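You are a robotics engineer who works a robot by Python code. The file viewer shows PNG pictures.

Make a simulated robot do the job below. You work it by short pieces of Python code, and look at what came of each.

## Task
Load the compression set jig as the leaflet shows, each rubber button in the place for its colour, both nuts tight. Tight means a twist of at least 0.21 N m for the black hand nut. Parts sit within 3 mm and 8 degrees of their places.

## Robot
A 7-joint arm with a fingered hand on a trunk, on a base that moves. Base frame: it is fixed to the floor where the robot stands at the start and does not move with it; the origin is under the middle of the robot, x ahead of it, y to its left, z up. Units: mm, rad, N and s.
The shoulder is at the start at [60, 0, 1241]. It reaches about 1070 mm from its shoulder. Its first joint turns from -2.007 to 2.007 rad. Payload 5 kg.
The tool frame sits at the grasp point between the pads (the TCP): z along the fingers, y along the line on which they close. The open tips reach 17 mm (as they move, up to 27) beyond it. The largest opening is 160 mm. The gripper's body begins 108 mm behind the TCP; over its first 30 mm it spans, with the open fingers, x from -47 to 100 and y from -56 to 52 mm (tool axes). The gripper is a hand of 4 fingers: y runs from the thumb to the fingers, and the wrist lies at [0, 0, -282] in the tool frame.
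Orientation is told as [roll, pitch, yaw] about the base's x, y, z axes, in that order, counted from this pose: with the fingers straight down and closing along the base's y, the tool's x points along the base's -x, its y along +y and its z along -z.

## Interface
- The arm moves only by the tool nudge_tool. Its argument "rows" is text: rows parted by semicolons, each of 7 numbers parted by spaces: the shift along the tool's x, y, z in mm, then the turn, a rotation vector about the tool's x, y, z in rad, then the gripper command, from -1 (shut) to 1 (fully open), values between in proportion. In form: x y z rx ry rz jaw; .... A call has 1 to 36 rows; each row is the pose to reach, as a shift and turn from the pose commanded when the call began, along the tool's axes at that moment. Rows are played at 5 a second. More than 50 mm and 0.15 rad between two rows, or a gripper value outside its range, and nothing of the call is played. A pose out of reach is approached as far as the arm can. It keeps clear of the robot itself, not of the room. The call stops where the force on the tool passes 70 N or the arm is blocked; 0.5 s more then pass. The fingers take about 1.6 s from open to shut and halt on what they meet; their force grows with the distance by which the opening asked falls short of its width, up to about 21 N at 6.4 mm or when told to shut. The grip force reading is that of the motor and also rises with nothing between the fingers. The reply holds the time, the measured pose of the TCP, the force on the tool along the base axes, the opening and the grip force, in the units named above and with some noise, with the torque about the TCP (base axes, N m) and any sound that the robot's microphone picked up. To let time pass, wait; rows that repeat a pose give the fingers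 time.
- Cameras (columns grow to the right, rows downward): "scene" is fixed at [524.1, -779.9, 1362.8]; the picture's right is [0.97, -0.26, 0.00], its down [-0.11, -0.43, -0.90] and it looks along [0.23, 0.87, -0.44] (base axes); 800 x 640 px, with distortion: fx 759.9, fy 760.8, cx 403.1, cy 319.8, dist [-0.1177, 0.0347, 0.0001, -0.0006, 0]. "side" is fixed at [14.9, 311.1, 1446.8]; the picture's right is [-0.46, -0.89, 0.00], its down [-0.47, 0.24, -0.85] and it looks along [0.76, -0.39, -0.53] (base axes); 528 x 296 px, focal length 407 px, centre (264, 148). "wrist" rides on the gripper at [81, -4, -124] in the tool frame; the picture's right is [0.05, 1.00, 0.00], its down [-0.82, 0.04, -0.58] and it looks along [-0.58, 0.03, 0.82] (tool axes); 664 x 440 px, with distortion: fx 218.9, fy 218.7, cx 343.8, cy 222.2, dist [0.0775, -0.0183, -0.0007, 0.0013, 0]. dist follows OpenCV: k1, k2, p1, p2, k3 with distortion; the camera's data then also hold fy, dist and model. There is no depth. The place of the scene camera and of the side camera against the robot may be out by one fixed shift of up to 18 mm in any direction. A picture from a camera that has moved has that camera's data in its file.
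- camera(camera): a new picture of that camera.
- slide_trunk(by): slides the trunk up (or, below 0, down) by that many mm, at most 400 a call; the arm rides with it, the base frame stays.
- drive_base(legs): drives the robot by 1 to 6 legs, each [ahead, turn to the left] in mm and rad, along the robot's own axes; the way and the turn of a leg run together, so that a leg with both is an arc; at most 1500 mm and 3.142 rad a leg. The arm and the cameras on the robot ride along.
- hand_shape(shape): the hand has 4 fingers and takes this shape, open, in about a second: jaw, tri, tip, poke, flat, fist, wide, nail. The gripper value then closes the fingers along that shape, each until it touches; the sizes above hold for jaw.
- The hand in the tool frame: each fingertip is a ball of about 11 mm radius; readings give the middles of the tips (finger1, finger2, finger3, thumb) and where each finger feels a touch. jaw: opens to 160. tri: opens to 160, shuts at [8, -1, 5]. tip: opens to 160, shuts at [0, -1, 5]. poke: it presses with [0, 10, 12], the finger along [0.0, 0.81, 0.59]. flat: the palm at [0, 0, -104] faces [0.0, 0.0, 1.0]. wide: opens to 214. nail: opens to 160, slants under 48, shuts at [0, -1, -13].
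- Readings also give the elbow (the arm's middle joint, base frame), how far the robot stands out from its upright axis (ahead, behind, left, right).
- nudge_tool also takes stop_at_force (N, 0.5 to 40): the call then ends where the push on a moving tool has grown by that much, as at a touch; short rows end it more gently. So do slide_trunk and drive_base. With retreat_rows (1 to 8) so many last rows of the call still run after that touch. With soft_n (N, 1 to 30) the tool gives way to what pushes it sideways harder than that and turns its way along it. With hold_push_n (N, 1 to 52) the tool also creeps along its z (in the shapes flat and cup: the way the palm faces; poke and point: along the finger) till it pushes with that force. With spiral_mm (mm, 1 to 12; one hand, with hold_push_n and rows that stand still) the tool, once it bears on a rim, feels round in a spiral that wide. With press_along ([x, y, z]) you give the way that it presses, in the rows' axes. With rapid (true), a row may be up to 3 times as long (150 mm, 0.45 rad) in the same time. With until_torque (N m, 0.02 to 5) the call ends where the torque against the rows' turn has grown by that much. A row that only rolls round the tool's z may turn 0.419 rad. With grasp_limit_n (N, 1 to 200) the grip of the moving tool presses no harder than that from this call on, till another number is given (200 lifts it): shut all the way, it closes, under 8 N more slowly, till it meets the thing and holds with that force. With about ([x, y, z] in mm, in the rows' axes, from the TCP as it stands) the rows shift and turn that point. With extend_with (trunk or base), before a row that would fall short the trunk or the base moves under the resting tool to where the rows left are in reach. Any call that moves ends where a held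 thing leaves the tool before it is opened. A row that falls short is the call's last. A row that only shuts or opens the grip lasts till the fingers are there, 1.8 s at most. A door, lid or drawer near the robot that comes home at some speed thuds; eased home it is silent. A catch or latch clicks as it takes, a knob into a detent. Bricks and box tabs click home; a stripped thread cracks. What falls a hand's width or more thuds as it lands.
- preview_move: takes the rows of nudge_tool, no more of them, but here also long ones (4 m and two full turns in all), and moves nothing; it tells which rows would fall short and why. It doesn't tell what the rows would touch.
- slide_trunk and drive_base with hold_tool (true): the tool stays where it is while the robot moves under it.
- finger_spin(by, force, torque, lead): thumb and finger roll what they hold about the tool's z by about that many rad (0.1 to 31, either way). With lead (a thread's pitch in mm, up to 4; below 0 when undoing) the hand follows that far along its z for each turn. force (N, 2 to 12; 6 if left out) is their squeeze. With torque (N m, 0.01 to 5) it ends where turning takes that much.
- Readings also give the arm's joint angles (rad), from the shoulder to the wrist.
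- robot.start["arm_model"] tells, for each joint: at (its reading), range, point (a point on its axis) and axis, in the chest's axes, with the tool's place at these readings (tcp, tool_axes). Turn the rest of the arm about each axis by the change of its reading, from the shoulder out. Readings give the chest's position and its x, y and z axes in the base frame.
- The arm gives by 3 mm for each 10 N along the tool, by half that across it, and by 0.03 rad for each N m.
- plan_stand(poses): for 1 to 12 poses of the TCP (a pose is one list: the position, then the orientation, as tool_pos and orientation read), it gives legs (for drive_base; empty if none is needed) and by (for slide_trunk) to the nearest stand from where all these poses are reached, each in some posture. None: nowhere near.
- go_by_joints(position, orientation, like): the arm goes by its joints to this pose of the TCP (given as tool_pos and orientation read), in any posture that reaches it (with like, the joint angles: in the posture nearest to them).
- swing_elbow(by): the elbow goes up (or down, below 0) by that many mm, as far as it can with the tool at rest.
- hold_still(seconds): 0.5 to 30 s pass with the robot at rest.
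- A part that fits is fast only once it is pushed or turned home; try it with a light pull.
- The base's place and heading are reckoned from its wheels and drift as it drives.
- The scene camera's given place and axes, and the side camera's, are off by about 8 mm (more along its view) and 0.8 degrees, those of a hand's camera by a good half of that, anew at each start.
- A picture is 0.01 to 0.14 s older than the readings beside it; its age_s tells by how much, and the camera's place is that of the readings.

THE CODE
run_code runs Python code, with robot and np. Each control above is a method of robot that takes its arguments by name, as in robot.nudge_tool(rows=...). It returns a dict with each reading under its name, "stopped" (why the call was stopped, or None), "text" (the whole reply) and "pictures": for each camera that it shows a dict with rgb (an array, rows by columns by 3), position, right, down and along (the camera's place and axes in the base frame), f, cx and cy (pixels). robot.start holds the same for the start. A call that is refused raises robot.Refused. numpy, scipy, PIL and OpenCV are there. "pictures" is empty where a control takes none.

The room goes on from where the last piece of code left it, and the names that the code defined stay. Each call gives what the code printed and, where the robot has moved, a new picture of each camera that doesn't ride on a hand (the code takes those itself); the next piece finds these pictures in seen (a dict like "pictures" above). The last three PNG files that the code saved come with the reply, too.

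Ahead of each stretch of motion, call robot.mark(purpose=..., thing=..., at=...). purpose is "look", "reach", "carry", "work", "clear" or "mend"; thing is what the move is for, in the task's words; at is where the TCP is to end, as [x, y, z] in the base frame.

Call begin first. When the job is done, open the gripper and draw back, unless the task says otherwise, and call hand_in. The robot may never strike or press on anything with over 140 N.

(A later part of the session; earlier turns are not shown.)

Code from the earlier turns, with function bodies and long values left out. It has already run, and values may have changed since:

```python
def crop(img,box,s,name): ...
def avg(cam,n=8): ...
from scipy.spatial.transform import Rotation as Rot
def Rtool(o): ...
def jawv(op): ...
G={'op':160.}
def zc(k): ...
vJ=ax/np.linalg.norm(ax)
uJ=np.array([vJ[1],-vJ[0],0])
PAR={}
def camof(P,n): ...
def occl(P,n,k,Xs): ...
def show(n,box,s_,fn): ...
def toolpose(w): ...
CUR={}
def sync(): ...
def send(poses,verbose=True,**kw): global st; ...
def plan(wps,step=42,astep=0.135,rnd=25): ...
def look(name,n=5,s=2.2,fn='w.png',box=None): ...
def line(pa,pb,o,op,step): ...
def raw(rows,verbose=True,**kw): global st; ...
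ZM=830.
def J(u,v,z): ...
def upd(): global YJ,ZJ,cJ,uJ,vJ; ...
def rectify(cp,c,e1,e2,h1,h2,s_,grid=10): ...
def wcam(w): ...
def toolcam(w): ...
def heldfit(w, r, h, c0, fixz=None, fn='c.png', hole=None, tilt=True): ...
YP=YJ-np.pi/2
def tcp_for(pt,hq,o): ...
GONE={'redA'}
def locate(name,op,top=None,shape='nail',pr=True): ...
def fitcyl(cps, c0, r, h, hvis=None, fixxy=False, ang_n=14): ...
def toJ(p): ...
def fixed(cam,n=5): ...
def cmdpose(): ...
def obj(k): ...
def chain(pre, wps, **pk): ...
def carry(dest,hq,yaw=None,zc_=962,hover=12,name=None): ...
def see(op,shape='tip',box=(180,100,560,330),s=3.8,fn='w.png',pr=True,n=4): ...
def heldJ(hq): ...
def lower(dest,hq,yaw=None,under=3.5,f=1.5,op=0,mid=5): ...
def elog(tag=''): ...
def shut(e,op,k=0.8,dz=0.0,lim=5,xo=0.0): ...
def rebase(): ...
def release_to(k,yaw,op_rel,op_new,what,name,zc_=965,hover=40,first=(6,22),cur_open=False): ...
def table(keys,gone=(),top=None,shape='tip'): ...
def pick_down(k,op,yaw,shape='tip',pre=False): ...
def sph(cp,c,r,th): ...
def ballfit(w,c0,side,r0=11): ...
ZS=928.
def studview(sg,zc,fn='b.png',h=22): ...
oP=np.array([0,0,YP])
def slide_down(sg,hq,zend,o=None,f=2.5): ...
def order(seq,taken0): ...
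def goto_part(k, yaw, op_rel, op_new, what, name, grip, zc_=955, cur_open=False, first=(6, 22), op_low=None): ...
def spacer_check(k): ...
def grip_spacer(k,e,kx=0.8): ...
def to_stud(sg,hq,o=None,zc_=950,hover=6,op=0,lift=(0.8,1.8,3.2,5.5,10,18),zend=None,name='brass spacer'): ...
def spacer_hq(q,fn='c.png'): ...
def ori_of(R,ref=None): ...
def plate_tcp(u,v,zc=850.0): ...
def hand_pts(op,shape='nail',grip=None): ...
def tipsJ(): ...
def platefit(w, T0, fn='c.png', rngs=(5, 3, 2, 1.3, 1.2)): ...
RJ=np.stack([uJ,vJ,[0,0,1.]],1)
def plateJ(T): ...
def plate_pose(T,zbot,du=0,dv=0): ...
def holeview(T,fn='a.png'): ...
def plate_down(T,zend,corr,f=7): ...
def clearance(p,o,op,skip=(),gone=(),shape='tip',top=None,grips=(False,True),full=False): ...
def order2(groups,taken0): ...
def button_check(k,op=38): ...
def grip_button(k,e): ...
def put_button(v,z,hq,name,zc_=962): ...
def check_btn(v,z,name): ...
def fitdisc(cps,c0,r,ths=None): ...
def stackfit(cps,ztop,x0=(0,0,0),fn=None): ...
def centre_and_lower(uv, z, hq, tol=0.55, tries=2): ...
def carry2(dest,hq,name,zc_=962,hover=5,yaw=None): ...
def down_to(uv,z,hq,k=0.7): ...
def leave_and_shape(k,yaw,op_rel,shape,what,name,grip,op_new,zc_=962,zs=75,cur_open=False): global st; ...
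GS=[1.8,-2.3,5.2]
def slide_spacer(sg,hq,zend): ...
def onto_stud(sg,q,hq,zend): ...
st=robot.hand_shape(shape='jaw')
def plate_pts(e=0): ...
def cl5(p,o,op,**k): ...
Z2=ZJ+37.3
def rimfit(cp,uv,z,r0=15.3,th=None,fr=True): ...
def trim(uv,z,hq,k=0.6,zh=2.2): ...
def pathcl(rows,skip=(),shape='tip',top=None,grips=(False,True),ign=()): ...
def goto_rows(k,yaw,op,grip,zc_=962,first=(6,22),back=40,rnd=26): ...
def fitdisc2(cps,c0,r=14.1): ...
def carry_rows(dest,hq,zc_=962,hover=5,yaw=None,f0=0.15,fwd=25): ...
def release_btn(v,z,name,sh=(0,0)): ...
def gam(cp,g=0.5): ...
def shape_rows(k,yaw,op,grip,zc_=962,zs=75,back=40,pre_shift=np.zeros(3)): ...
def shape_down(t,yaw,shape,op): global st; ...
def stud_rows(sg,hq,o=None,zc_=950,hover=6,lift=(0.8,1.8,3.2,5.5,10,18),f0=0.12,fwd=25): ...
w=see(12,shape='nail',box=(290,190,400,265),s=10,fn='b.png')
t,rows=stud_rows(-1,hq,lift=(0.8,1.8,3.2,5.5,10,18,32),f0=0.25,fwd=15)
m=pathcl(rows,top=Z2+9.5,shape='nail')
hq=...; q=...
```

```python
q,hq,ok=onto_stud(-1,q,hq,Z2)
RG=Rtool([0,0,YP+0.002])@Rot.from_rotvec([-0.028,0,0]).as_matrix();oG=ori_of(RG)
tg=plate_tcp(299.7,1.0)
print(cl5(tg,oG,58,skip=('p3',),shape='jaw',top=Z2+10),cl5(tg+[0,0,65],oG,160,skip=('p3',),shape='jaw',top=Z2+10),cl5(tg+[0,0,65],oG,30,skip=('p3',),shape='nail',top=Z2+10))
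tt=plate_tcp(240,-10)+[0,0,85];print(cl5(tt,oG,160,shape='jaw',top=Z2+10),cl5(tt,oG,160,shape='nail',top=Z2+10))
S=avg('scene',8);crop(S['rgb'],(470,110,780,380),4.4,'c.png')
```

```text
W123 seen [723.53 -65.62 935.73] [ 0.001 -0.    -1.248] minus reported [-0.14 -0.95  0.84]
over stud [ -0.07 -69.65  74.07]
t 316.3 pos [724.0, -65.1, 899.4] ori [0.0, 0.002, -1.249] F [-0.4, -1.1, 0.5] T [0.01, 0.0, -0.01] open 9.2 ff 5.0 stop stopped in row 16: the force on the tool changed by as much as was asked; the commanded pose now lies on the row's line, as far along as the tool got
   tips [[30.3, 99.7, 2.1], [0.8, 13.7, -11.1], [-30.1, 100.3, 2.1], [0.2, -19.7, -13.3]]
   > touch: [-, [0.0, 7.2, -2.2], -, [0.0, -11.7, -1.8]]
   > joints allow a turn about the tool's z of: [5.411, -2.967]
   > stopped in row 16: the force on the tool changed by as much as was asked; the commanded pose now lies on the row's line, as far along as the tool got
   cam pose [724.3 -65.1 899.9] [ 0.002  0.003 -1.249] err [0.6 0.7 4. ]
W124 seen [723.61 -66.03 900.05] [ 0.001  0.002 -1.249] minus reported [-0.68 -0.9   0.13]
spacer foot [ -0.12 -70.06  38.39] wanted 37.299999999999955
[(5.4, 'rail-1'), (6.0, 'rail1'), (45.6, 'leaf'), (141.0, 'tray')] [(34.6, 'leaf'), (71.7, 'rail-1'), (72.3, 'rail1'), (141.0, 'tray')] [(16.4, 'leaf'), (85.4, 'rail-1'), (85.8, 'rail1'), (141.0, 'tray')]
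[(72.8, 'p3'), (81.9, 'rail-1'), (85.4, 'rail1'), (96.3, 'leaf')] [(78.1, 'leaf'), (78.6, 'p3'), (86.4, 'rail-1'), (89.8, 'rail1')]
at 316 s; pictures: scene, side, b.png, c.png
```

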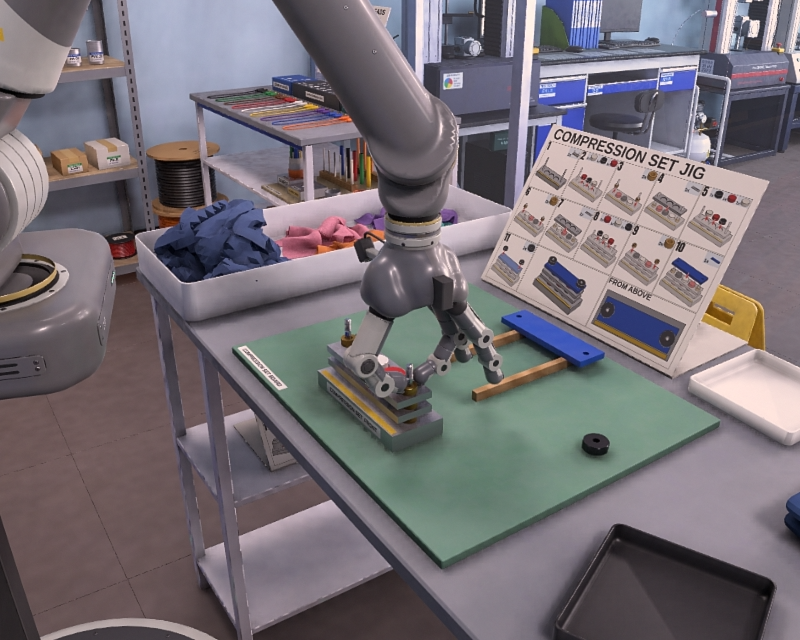

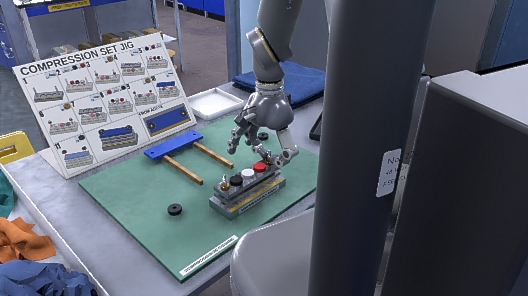

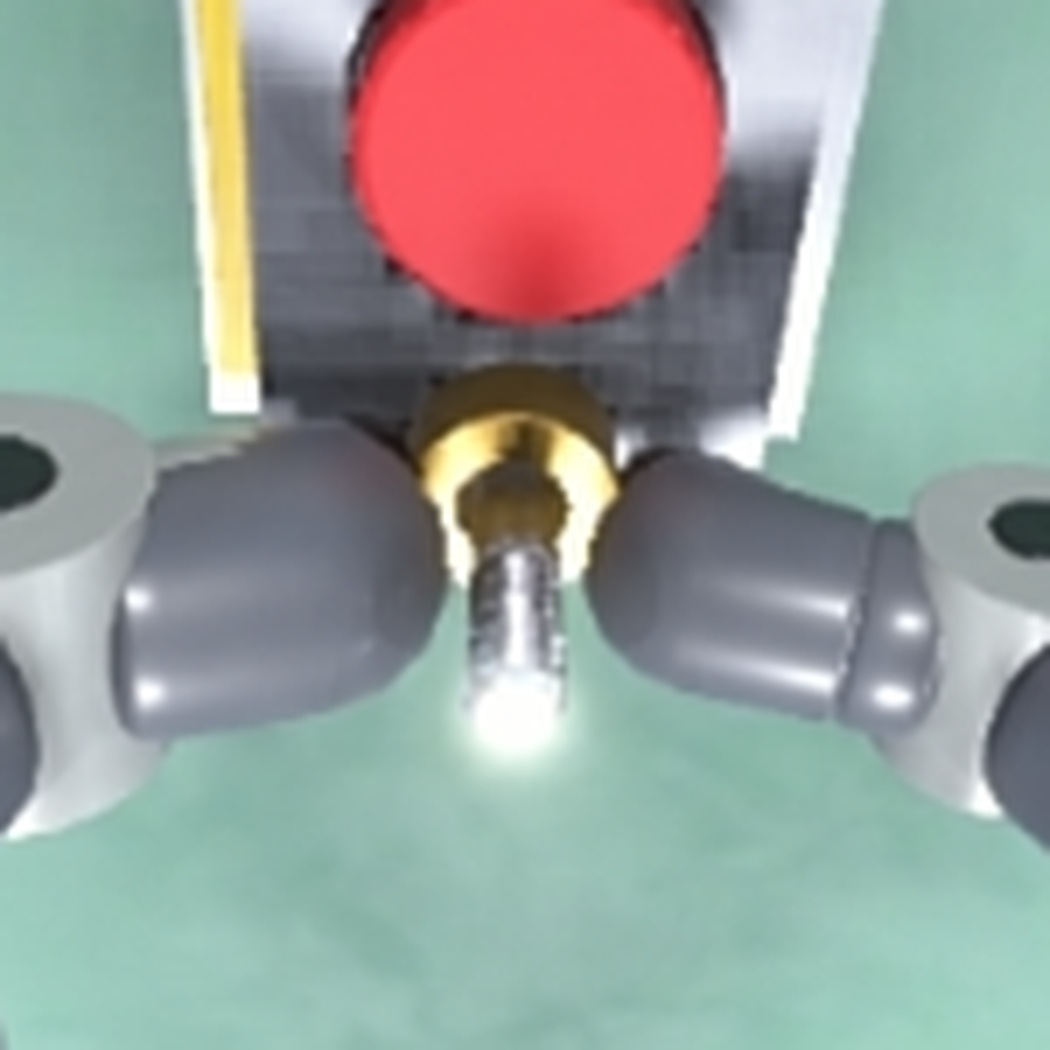

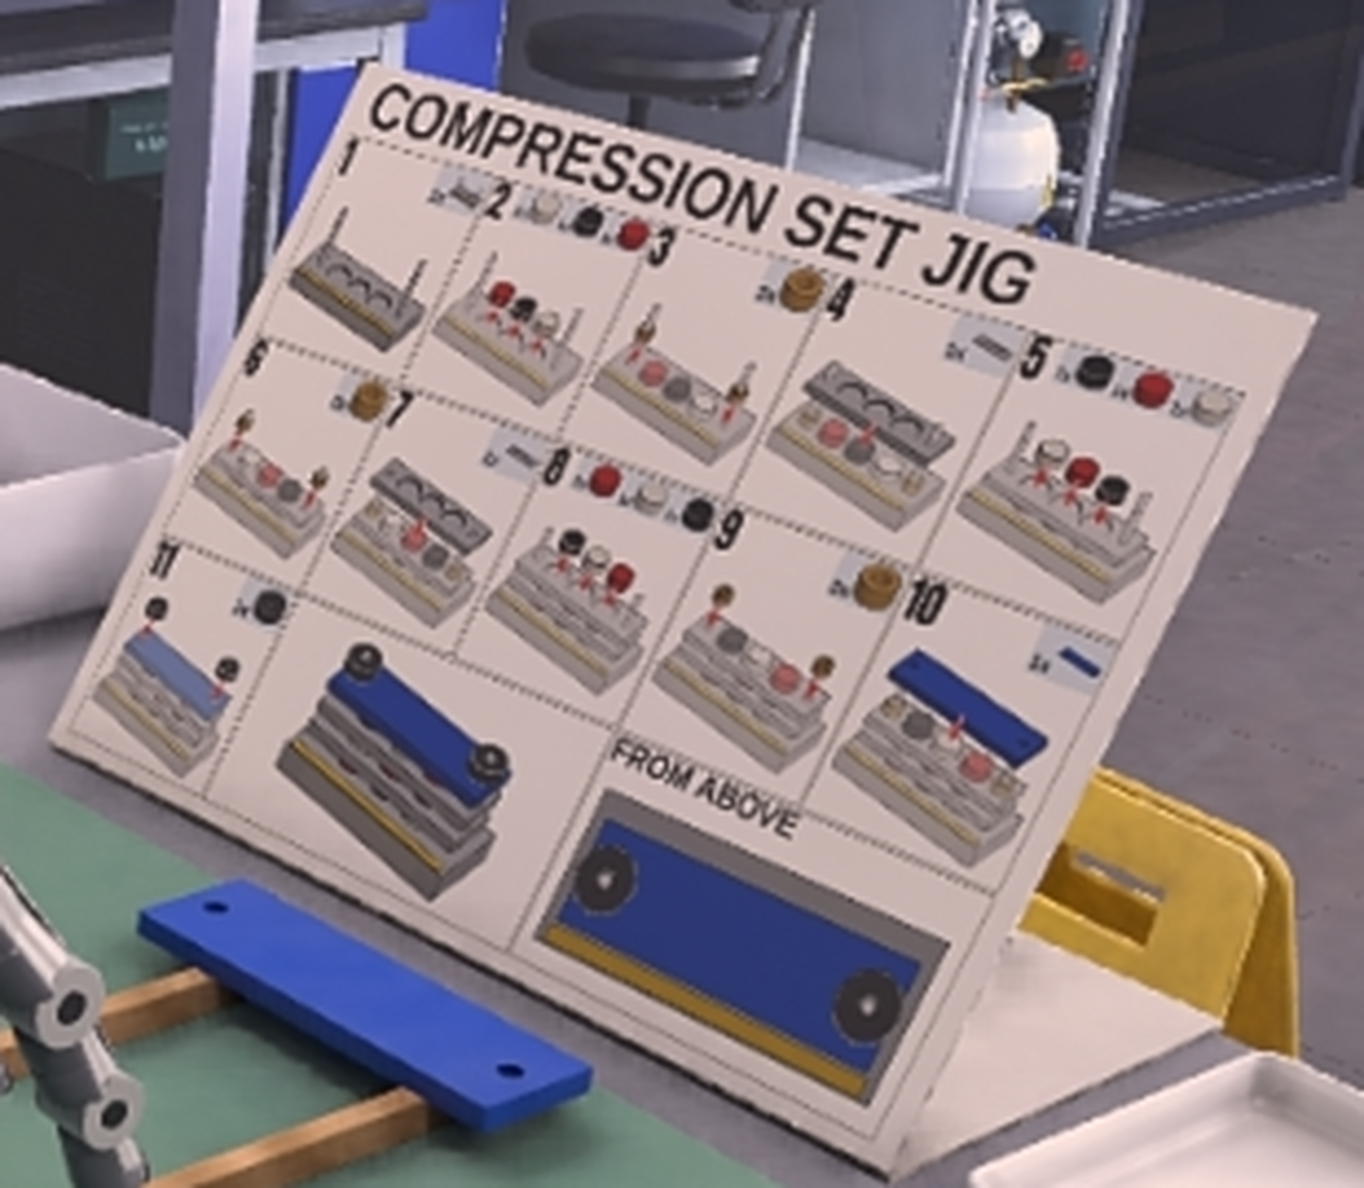

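```python
robot.mark(purpose='clear',thing='brass spacer',at=np.r_[CUR['p'][:2],950].round(1).tolist())
raw('0 0 0 0 0 0 %.4f'%jawv(30),verbose=False)
tg=plate_tcp(299.7,1.5)
robot.mark(purpose='reach',thing='blue plate',at=tg.round(1).tolist())
rebase();p=CUR['p'].copy();o=CUR['o'].copy();tt=plate_tcp(250,-10)+[0,0,80]
send(chain([(p+[0,0,6],o,30),(p+[0,0,20],o,30)],[(np.r_[p[:2],955],o,30),(tt,oG,30)],rnd=22),verbose=False)
st=robot.hand_shape(shape='jaw');G['op']=160;sync();rebase();p=CUR['p'].copy()
rows=[(p+(tg+[0,0,50]-p)*f,oG,58) for f in(0.08,0.25,0.48,0.7,0.88,0.97)]+[(tg+[0,0,z],oG,58) for z in(45,38,31,25,21.5,20)]
send(rows)
w=see(58,shape='jaw',box=(200,110,560,330),s=4);elog();print(tipsJ())
VG=0;T0=(CUR['R'].T@RJ,CUR['R'].T@(np.r_[PAR['p3'][:2],852.7]-CUR['p']))
T0=platefit(w,T0,rngs=(2.5,1.6,1.2));plateJ(T0)
sc=fixed('scene',8);sd=fixed('side',8)
for v in(37,0,-37):
    q,P=fitdisc2([gam(sc),gam(sd)],J(-0.2,v,Z2+9.4));print((toJ(q[:3])-[0,v,Z2-ZJ]).round(2),q[3:].round(3))
crop(sc['rgb'],(315,310,450,420),9,'a.png')
```

```text
t 323.8 pos [983.3, 97.4, 877.2] ori [0.028, -0.001, -1.249] F [0.5, -0.9, 0.5] T [-0.04, 0.02, -0.02] open 57.8 ff 0.1 stop None
   tips [[29.4, 39.0, 6.6], [-0.4, 39.1, 5.7], [-30.3, 38.7, 6.3], [0.0, -43.2, 4.2]]
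   > joints allow a turn about the tool's z of: [4.538, -2.793]
   cam pose [981.8  96.8 875.3] [ 0.028 -0.002 -1.249] err [-1.1  0.4  0.3]
W125 seen [981.99  97.06 875.78] [ 0.029 -0.002 -1.248] minus reported [0.17 0.21 0.53]
 cmd [983.5  97.1 876.4] seen-cmd [-1.55 -0.06 -0.62] [-0.001 -0.001 -0.003] tool_pos-cmd [-0.2  0.3  0.8]
[[338.0, 31.8, 870.2], [338.1, 2.0, 871.2], [337.7, -27.9, 870.7], [255.8, 2.4, 870.3]]
plate fit 97 of 97 mad px 0.1 change [ 0.135 -0.04  -0.131 -0.002 -0.011  0.001] sd [0.024 0.03  0.091 0.001 0.006 0.   ]
plate top centre [298.7    2.44  -2.25] rot [-0.002 -0.011  0.001] holes below [[298.75, 72.43, -11.39], [298.85, -67.57, -11.11]]
[-0.03 -0.48  9.22] [-0.005 -0.005  0.117  0.047]
[-0.16  0.76  9.22] [0.005 0.011 0.423 0.194]
[-0.12  0.88  9.03] [-0.     0.011  0.136 -0.032]
at 324 s; pictures: scene, side, w.png, c.png, a.png
```

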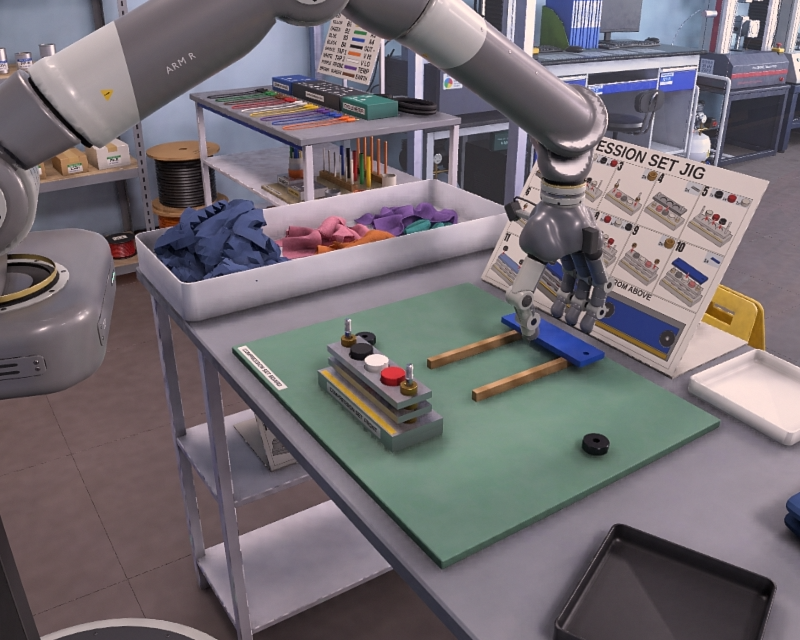

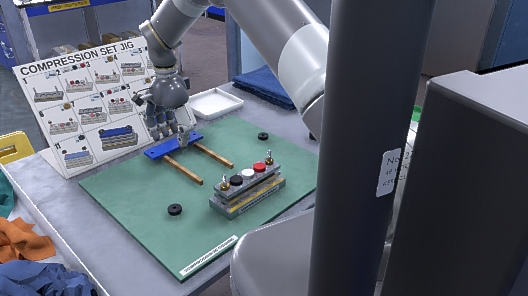

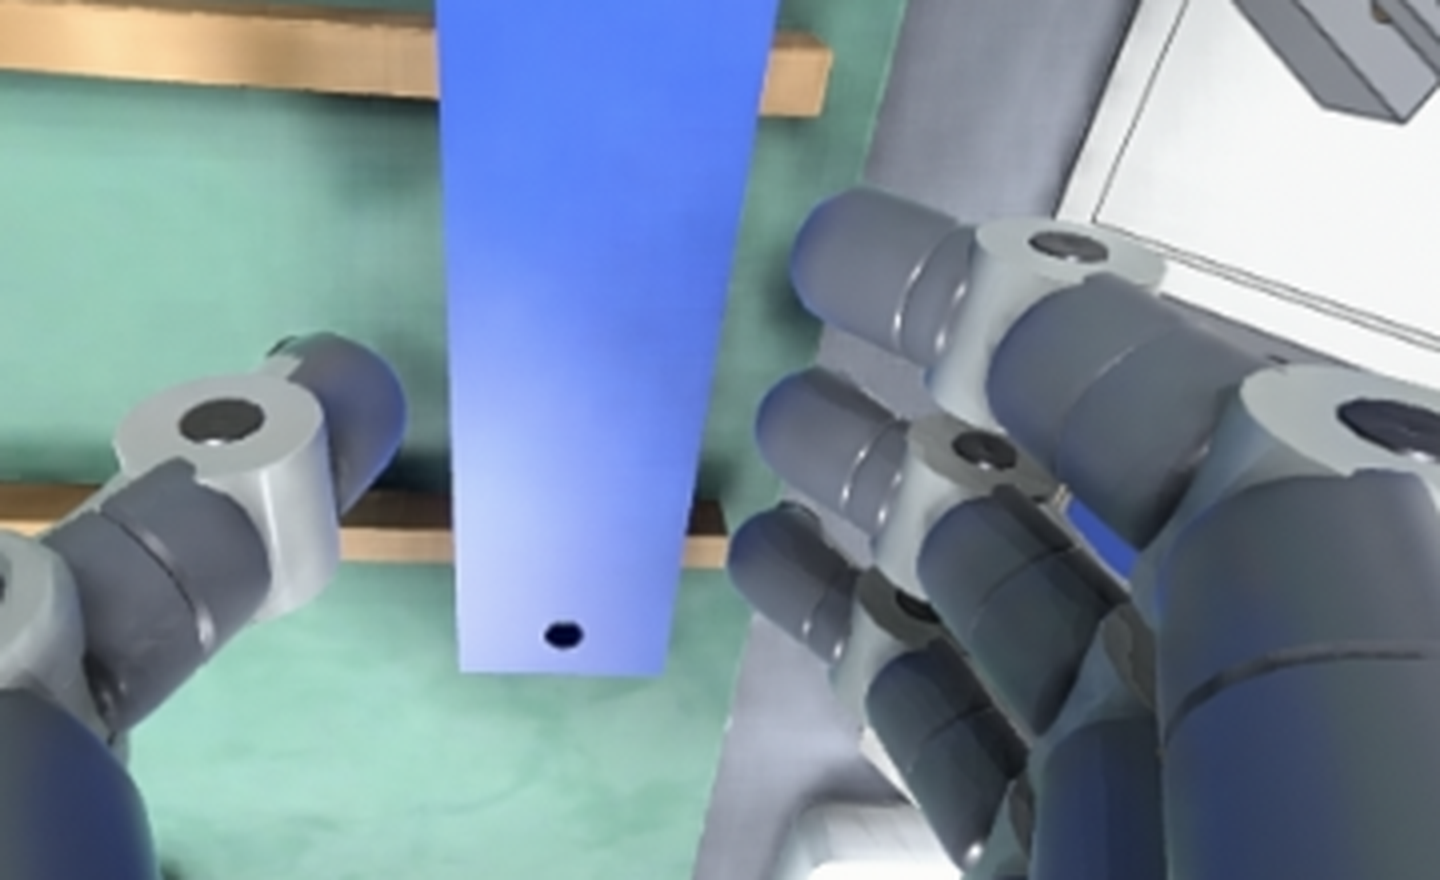

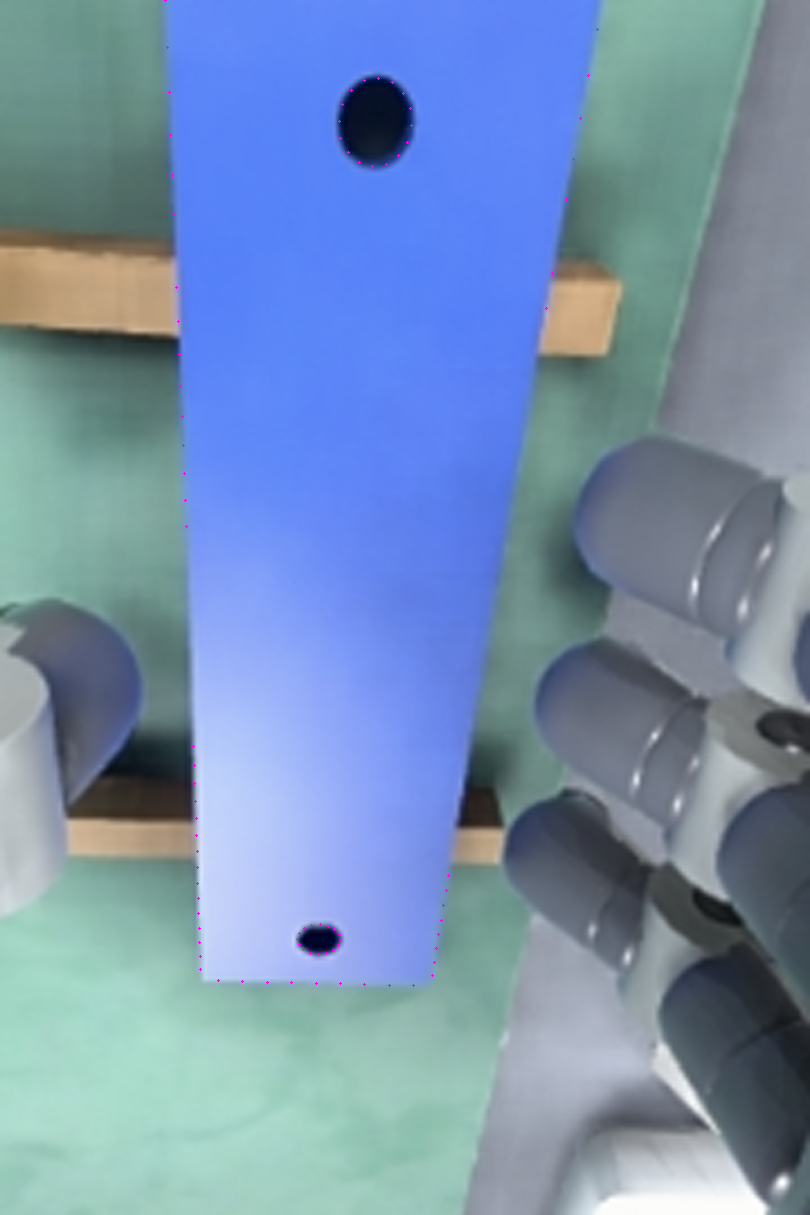

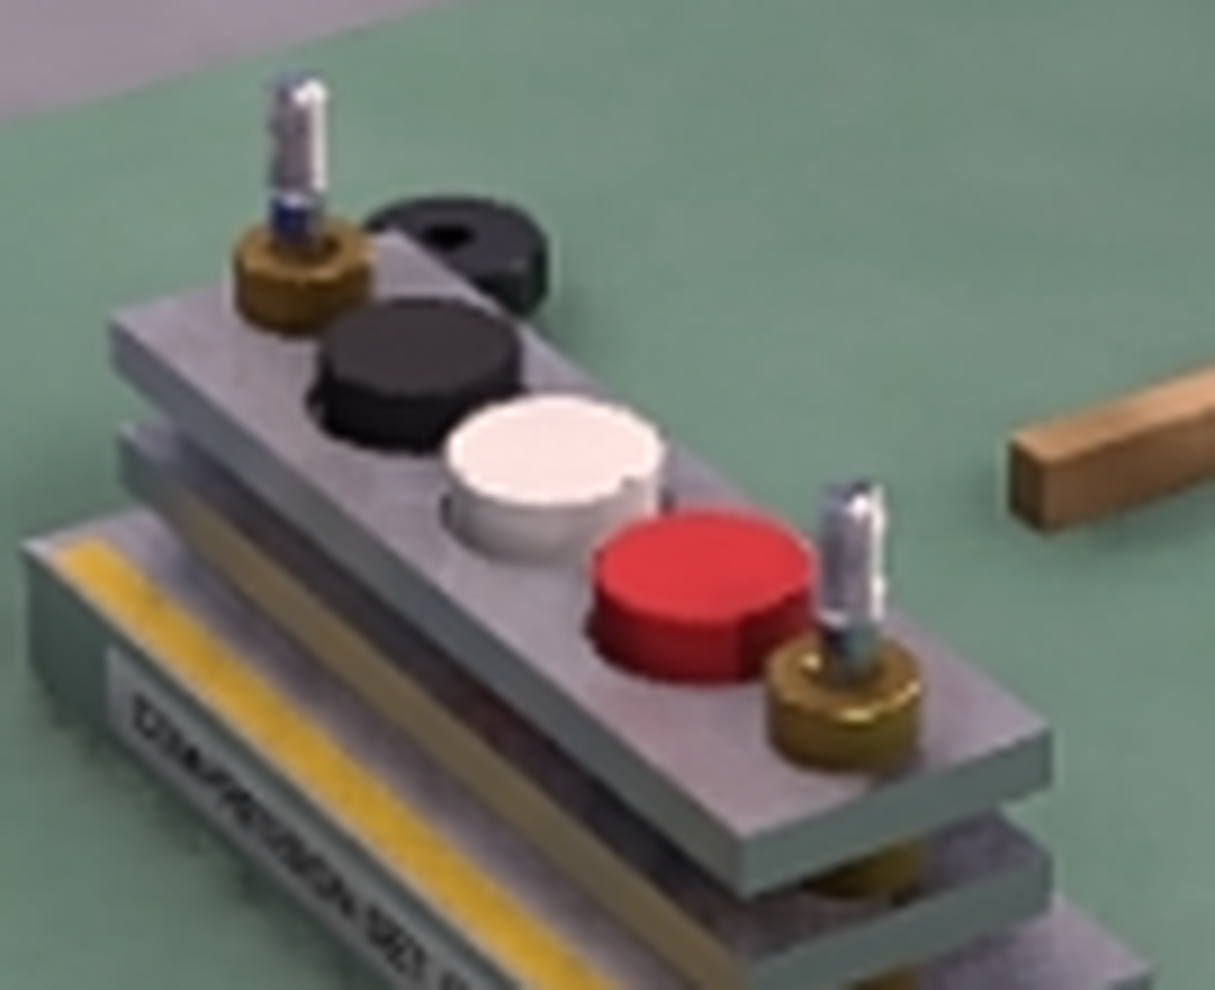

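```python
p=CUR['p'].copy();o=CUR['o'].copy();b=p+0.3*uJ-[0,0,20.8]
send([(p+(b-p)*f,o,58) for f in(0.15,0.38,0.62,0.82,0.94,1)],stop_at_force=4,verbose=False)
w=see(58,shape='jaw',fn=None);print(tipsJ(),st['stopped'])
if max(t[2] for t in tipsJ())<851.3:
    raw('0 0 0 0 0 0 -1',grasp_limit_n=18)
    w=see(48,shape='jaw',fn=None);print(tipsJ())
    T0=(CUR['R'].T@RJ,CUR['R'].T@(np.r_[PAR['p3'][:2],852.7]-CUR['p']))
    T0=platefit(w,T0,rngs=(3,2,1.3,1.2),fn=None);plateJ(T0)
    GONE.add('p3')
    robot.mark(purpose='carry',thing='blue plate',at=plate_pose(T0,Z2+9.6)[0].round(1).tolist())
    rebase();p=CUR['p'].copy();o=CUR['o'].copy()
    send([(p+[0,0,z]-uJ*max(0,z-10)*0.3,o,0) for z in(2,5,10,18,28)],verbose=False)
    w=see(48,shape='jaw',box=(200,60,560,330),s=4);T1=platefit(w,T0,fn=None,rngs=(3,2,1.3,1.2));plateJ(T1);print(st['opening'],st['ft_force'])
```

```text
W126 seen [983.04  97.41 855.14] [ 0.027 -0.002 -1.249] minus reported [-0.84  0.12  0.04]
[[339.1, 31.7, 849.5], [339.2, 1.9, 850.5], [338.7, -28.0, 849.9], [257.4, 2.0, 850.2]] None
t 326.5 pos [984.3, 98.9, 856.5] ori [0.028, -0.001, -1.249] F [-0.7, 0.1, -0.3] T [0.03, -0.08, -0.01] open 43.2 ff 17.8 stop None
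   tips [[29.7, 31.7, 6.4], [-0.3, 32.1, 6.1], [-30.4, 32.1, 6.1], [-0.8, -35.0, 5.0]]
   > mean force: [0.12, 0.09, 0.1]
   > touch: [[30.9, 23.0, 6.2], [0.3, 22.9, 5.8], [-30.3, 23.3, 5.9], [-0.1, -25.2, 4.7]]
   > joints allow a turn about the tool's z of: [4.363, -2.793]
   cam pose [982.7  96.7 853.9] [ 0.028 -0.002 -1.252]
W127 seen [982.68  97.27 854.62] [ 0.028 -0.002 -1.249] minus reported [-0.06  0.54  0.73]
[[331.5, 32.0, 849.0], [331.8, 2.0, 849.4], [331.7, -28.1, 849.5], [264.7, 1.6, 848.6]]
plate fit 97 of 97 mad px 0.09 change [ 0.114  0.014 -0.224 -0.     0.008 -0.   ] sd [0.022 0.028 0.068 0.001 0.005 0.   ]
plate top centre [298.75   2.42  -2.16] rot [-0.     0.008 -0.   ] holes below [[298.68, 72.42, -11.18], [298.68, -67.58, -11.13]]
W128 seen [977.35  93.84 881.8 ] [ 0.03  -0.004 -1.25 ] minus reported [-0.09 -1.17  0.43]
plate fit 97 of 97 mad px 0.09 change [ 0.02   0.143  0.228 -0.004  0.006 -0.   ] sd [0.021 0.028 0.068 0.001 0.005 0.   ]
plate top centre [292.76   0.89  24.8 ] rot [-0.006  0.012 -0.001] holes below [[292.7, 70.84, 15.39], [292.6, -69.16, 16.21]]
42.6 [0.4, -0.3, -5.0]
at 328 s; pictures: scene, side, w.png
```

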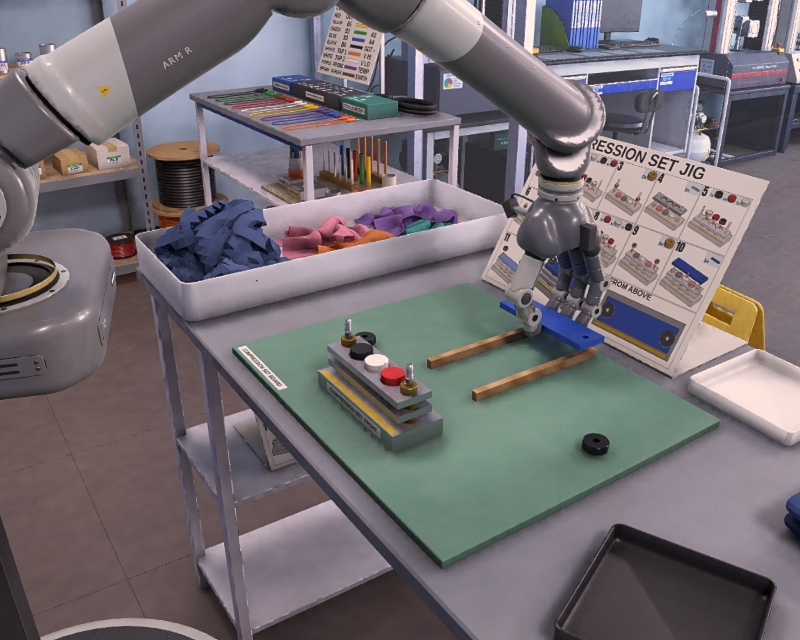

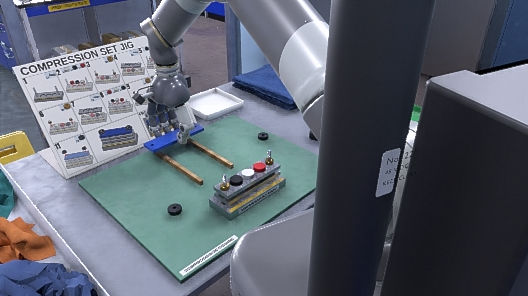

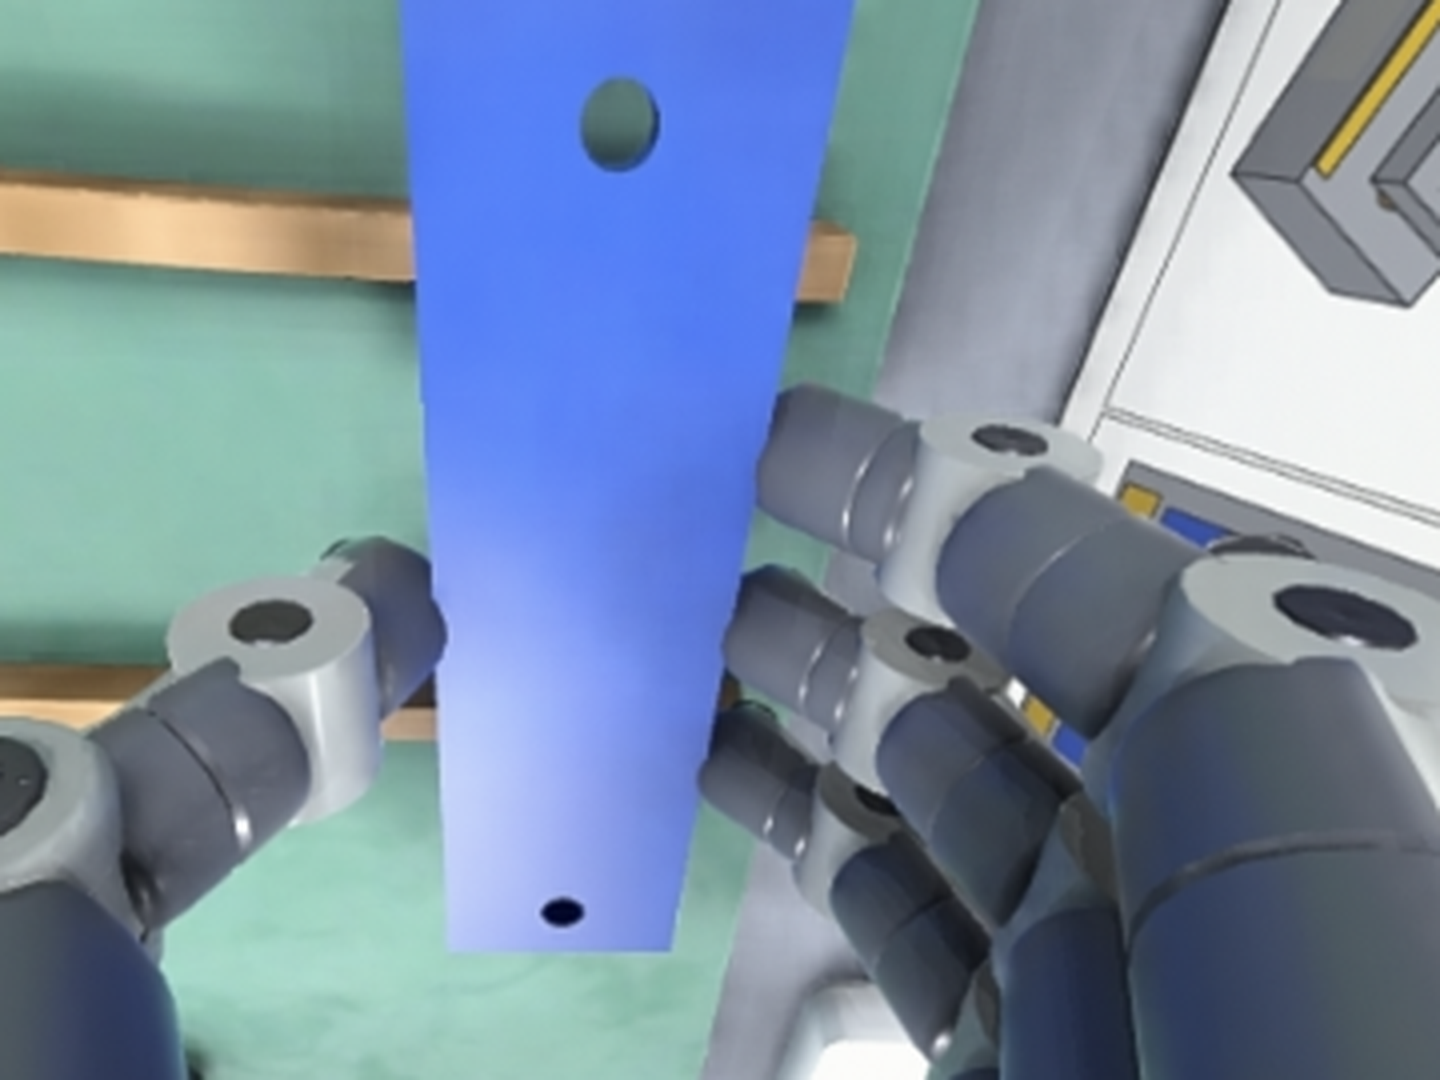

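```python
T1=(T1[0]@Rot.from_rotvec([0,-0.008,0]).as_matrix(),T1[1]);plateJ(T1)
BIAS=np.array([-0.7,-0.4,-1.6])
t,o=plate_pose(T1,ZS+6);rebase();p=CUR['p'].copy()
rows=plan([(np.r_[(p+0.4*(t-p))[:2],t[2]+14],o,0),(t+[0,0,14],o,0),(t+[0,0,5],o,0)],rnd=35,step=34)+[(t+[0,0,z],o,0) for z in(3,1.5,.5,0)]
send(rows)
w=see(48,shape='jaw',box=(200,60,500,330),s=4);T2=platefit(w,T1,rngs=(1.5,1.2,1.0),fn=None);plateJ(T1);plateJ(T2);elog();holeview(T2)
```

```text
plate top centre [292.76   0.89  24.8 ] rot [-0.006  0.004 -0.001] holes below [[292.77, 70.84, 15.39], [292.68, -69.16, 16.21]]
t 331.0 pos [700.8, 0.5, 945.7] ori [0.03, 0.001, -1.249] F [0.4, 0.3, -5.3] T [0.0, 0.03, -0.02] open 42.6 ff 18.1 stop None
   tips [[29.7, 31.7, 6.4], [0.5, 30.6, 6.2], [-30.4, 32.1, 6.1], [-0.6, -33.3, 4.3]]
   > touch: [[30.0, 23.4, 5.4], [0.4, 22.7, 6.6], [-30.3, 23.1, 6.1], [-0.4, -24.9, 4.2]]
   > joints allow a turn about the tool's z of: [5.585, -3.142]
   cam pose [700.3  -1.6 945.5] [ 0.029  0.003 -1.25 ] err [ 0.3 -1.5  0.6]
W129 seen [700.25  -0.84 946.25] [ 0.028  0.002 -1.25 ] minus reported [-0.08  0.72  0.73]
plate fit 97 of 97 mad px 0.07 change [-0.059  0.019  0.161  0.     0.003  0.002] sd [0.021 0.027 0.068 0.001 0.005 0.   ]
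plate top centre [-0.07 -0.82 89.25] rot [-0.001  0.006 -0.001] holes below [[-0.05, 69.17, 80.21], [-0.2, -70.83, 80.3]]
plate top centre [-0.05 -0.88 89.09] rot [-0.     0.009  0.001] holes below [[-0.19, 69.12, 80.08], [-0.07, -70.88, 80.11]]
 cmd [700.7   0.2 946.2] seen-cmd [-0.41 -1.    0.07] [-0.003  0.006 -0.001] tool_pos-cmd [ 0.1  0.3 -0.5]
at 331 s; pictures: scene, side, w.png, a.png
```

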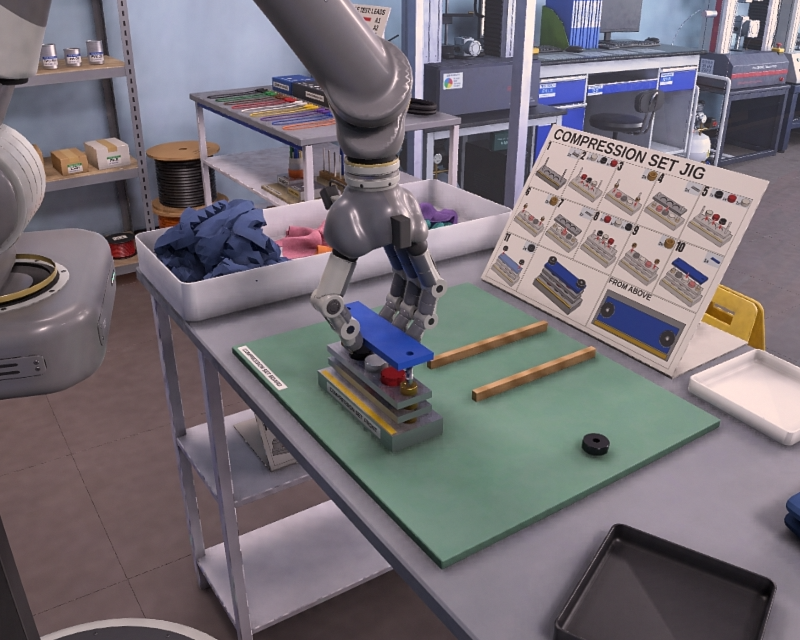

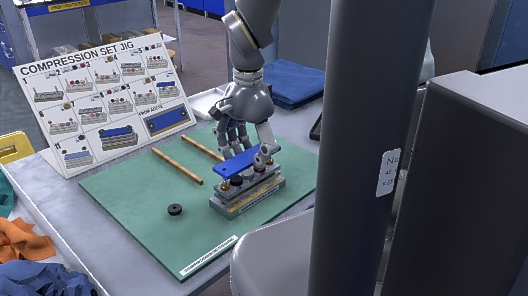

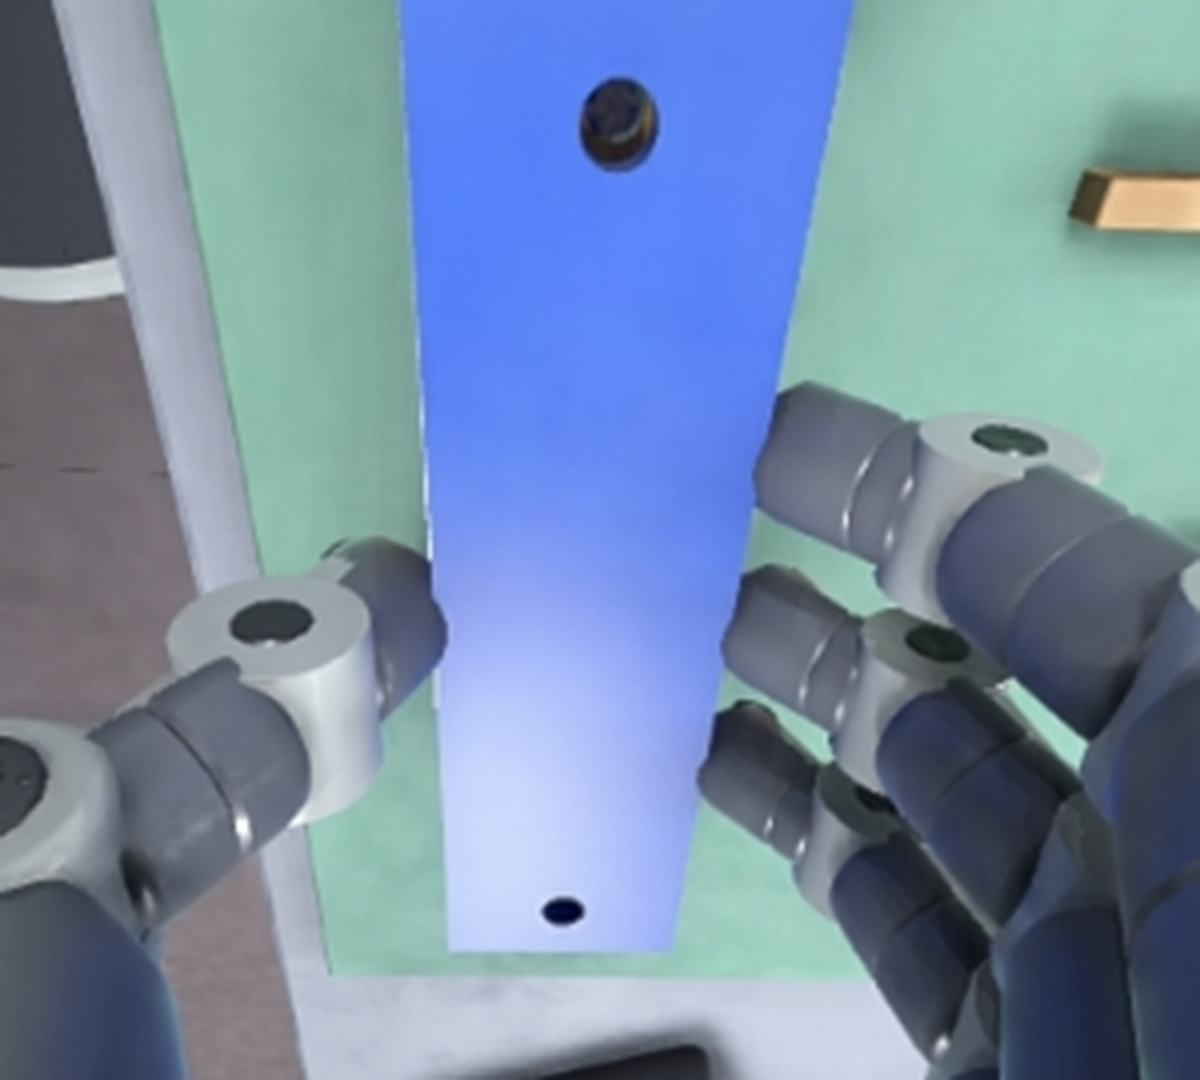

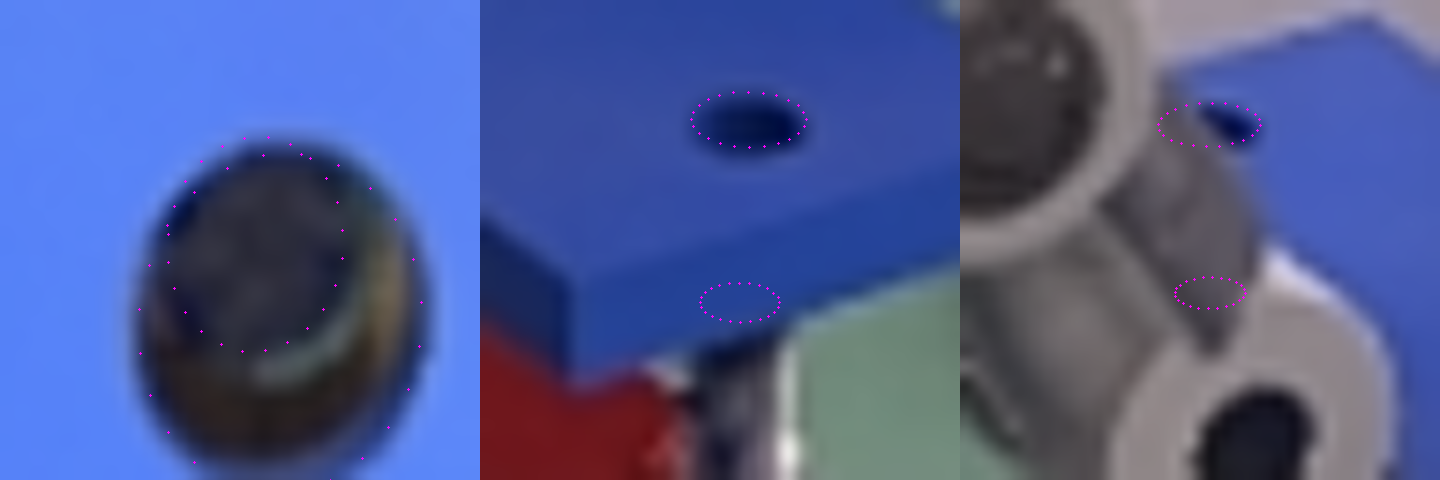

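```python
plate_down(T2,Z2+9.6,0.25*uJ+0.35*vJ)
w=see(48,shape='jaw',box=(200,60,500,330),s=4);plateJ(T2);elog();print(st['stopped'])
```

```text
t 334.9 pos [702.2, -0.3, 914.1] ori [0.03, 0.001, -1.249] F [0.2, 0.5, -3.4] T [0.02, -0.03, 0.0] open 42.6 ff 17.8 stop stopped in row 16: the force on the tool changed by as much as was asked; the commanded pose now lies on the row's line, as far along as the tool got
   tips [[29.7, 31.7, 6.4], [0.5, 30.6, 6.2], [-30.4, 32.1, 6.1], [-0.6, -33.3, 4.3]]
   > touch: [[29.8, 22.6, 6.2], [0.7, 23.3, 6.7], [-30.6, 22.8, 6.2], [-0.3, -24.2, 4.3]]
   > joints allow a turn about the tool's z of: [5.411, -3.142]
   > stopped in row 16: the force on the tool changed by as much as was asked; the commanded pose now lies on the row's line, as far along as the tool got
   cam pose [700.8   0.2 912.5] [ 0.031  0.002 -1.248] err [0.4 0.6 2.4]
W130 seen [700.58   0.1  914.01] [ 0.03   0.    -1.248] minus reported [-0.17 -0.06  1.55]
plate top centre [ 0.57 -0.1  56.85] rot [-0.002  0.007  0.003] holes below [[0.3, 69.89, 47.74], [0.71, -70.11, 47.96]]
 cmd [701.    0.7 914. ] seen-cmd [-0.43 -0.59  0.04] [-0.003  0.003  0.001] tool_pos-cmd [ 1.2 -1.   0.1]
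stopped in row 16: the force on the tool changed by as much as was asked; the commanded pose now lies on the row's line, as far along as the tool got
at 335 s; pictures: scene, side, w.png
```

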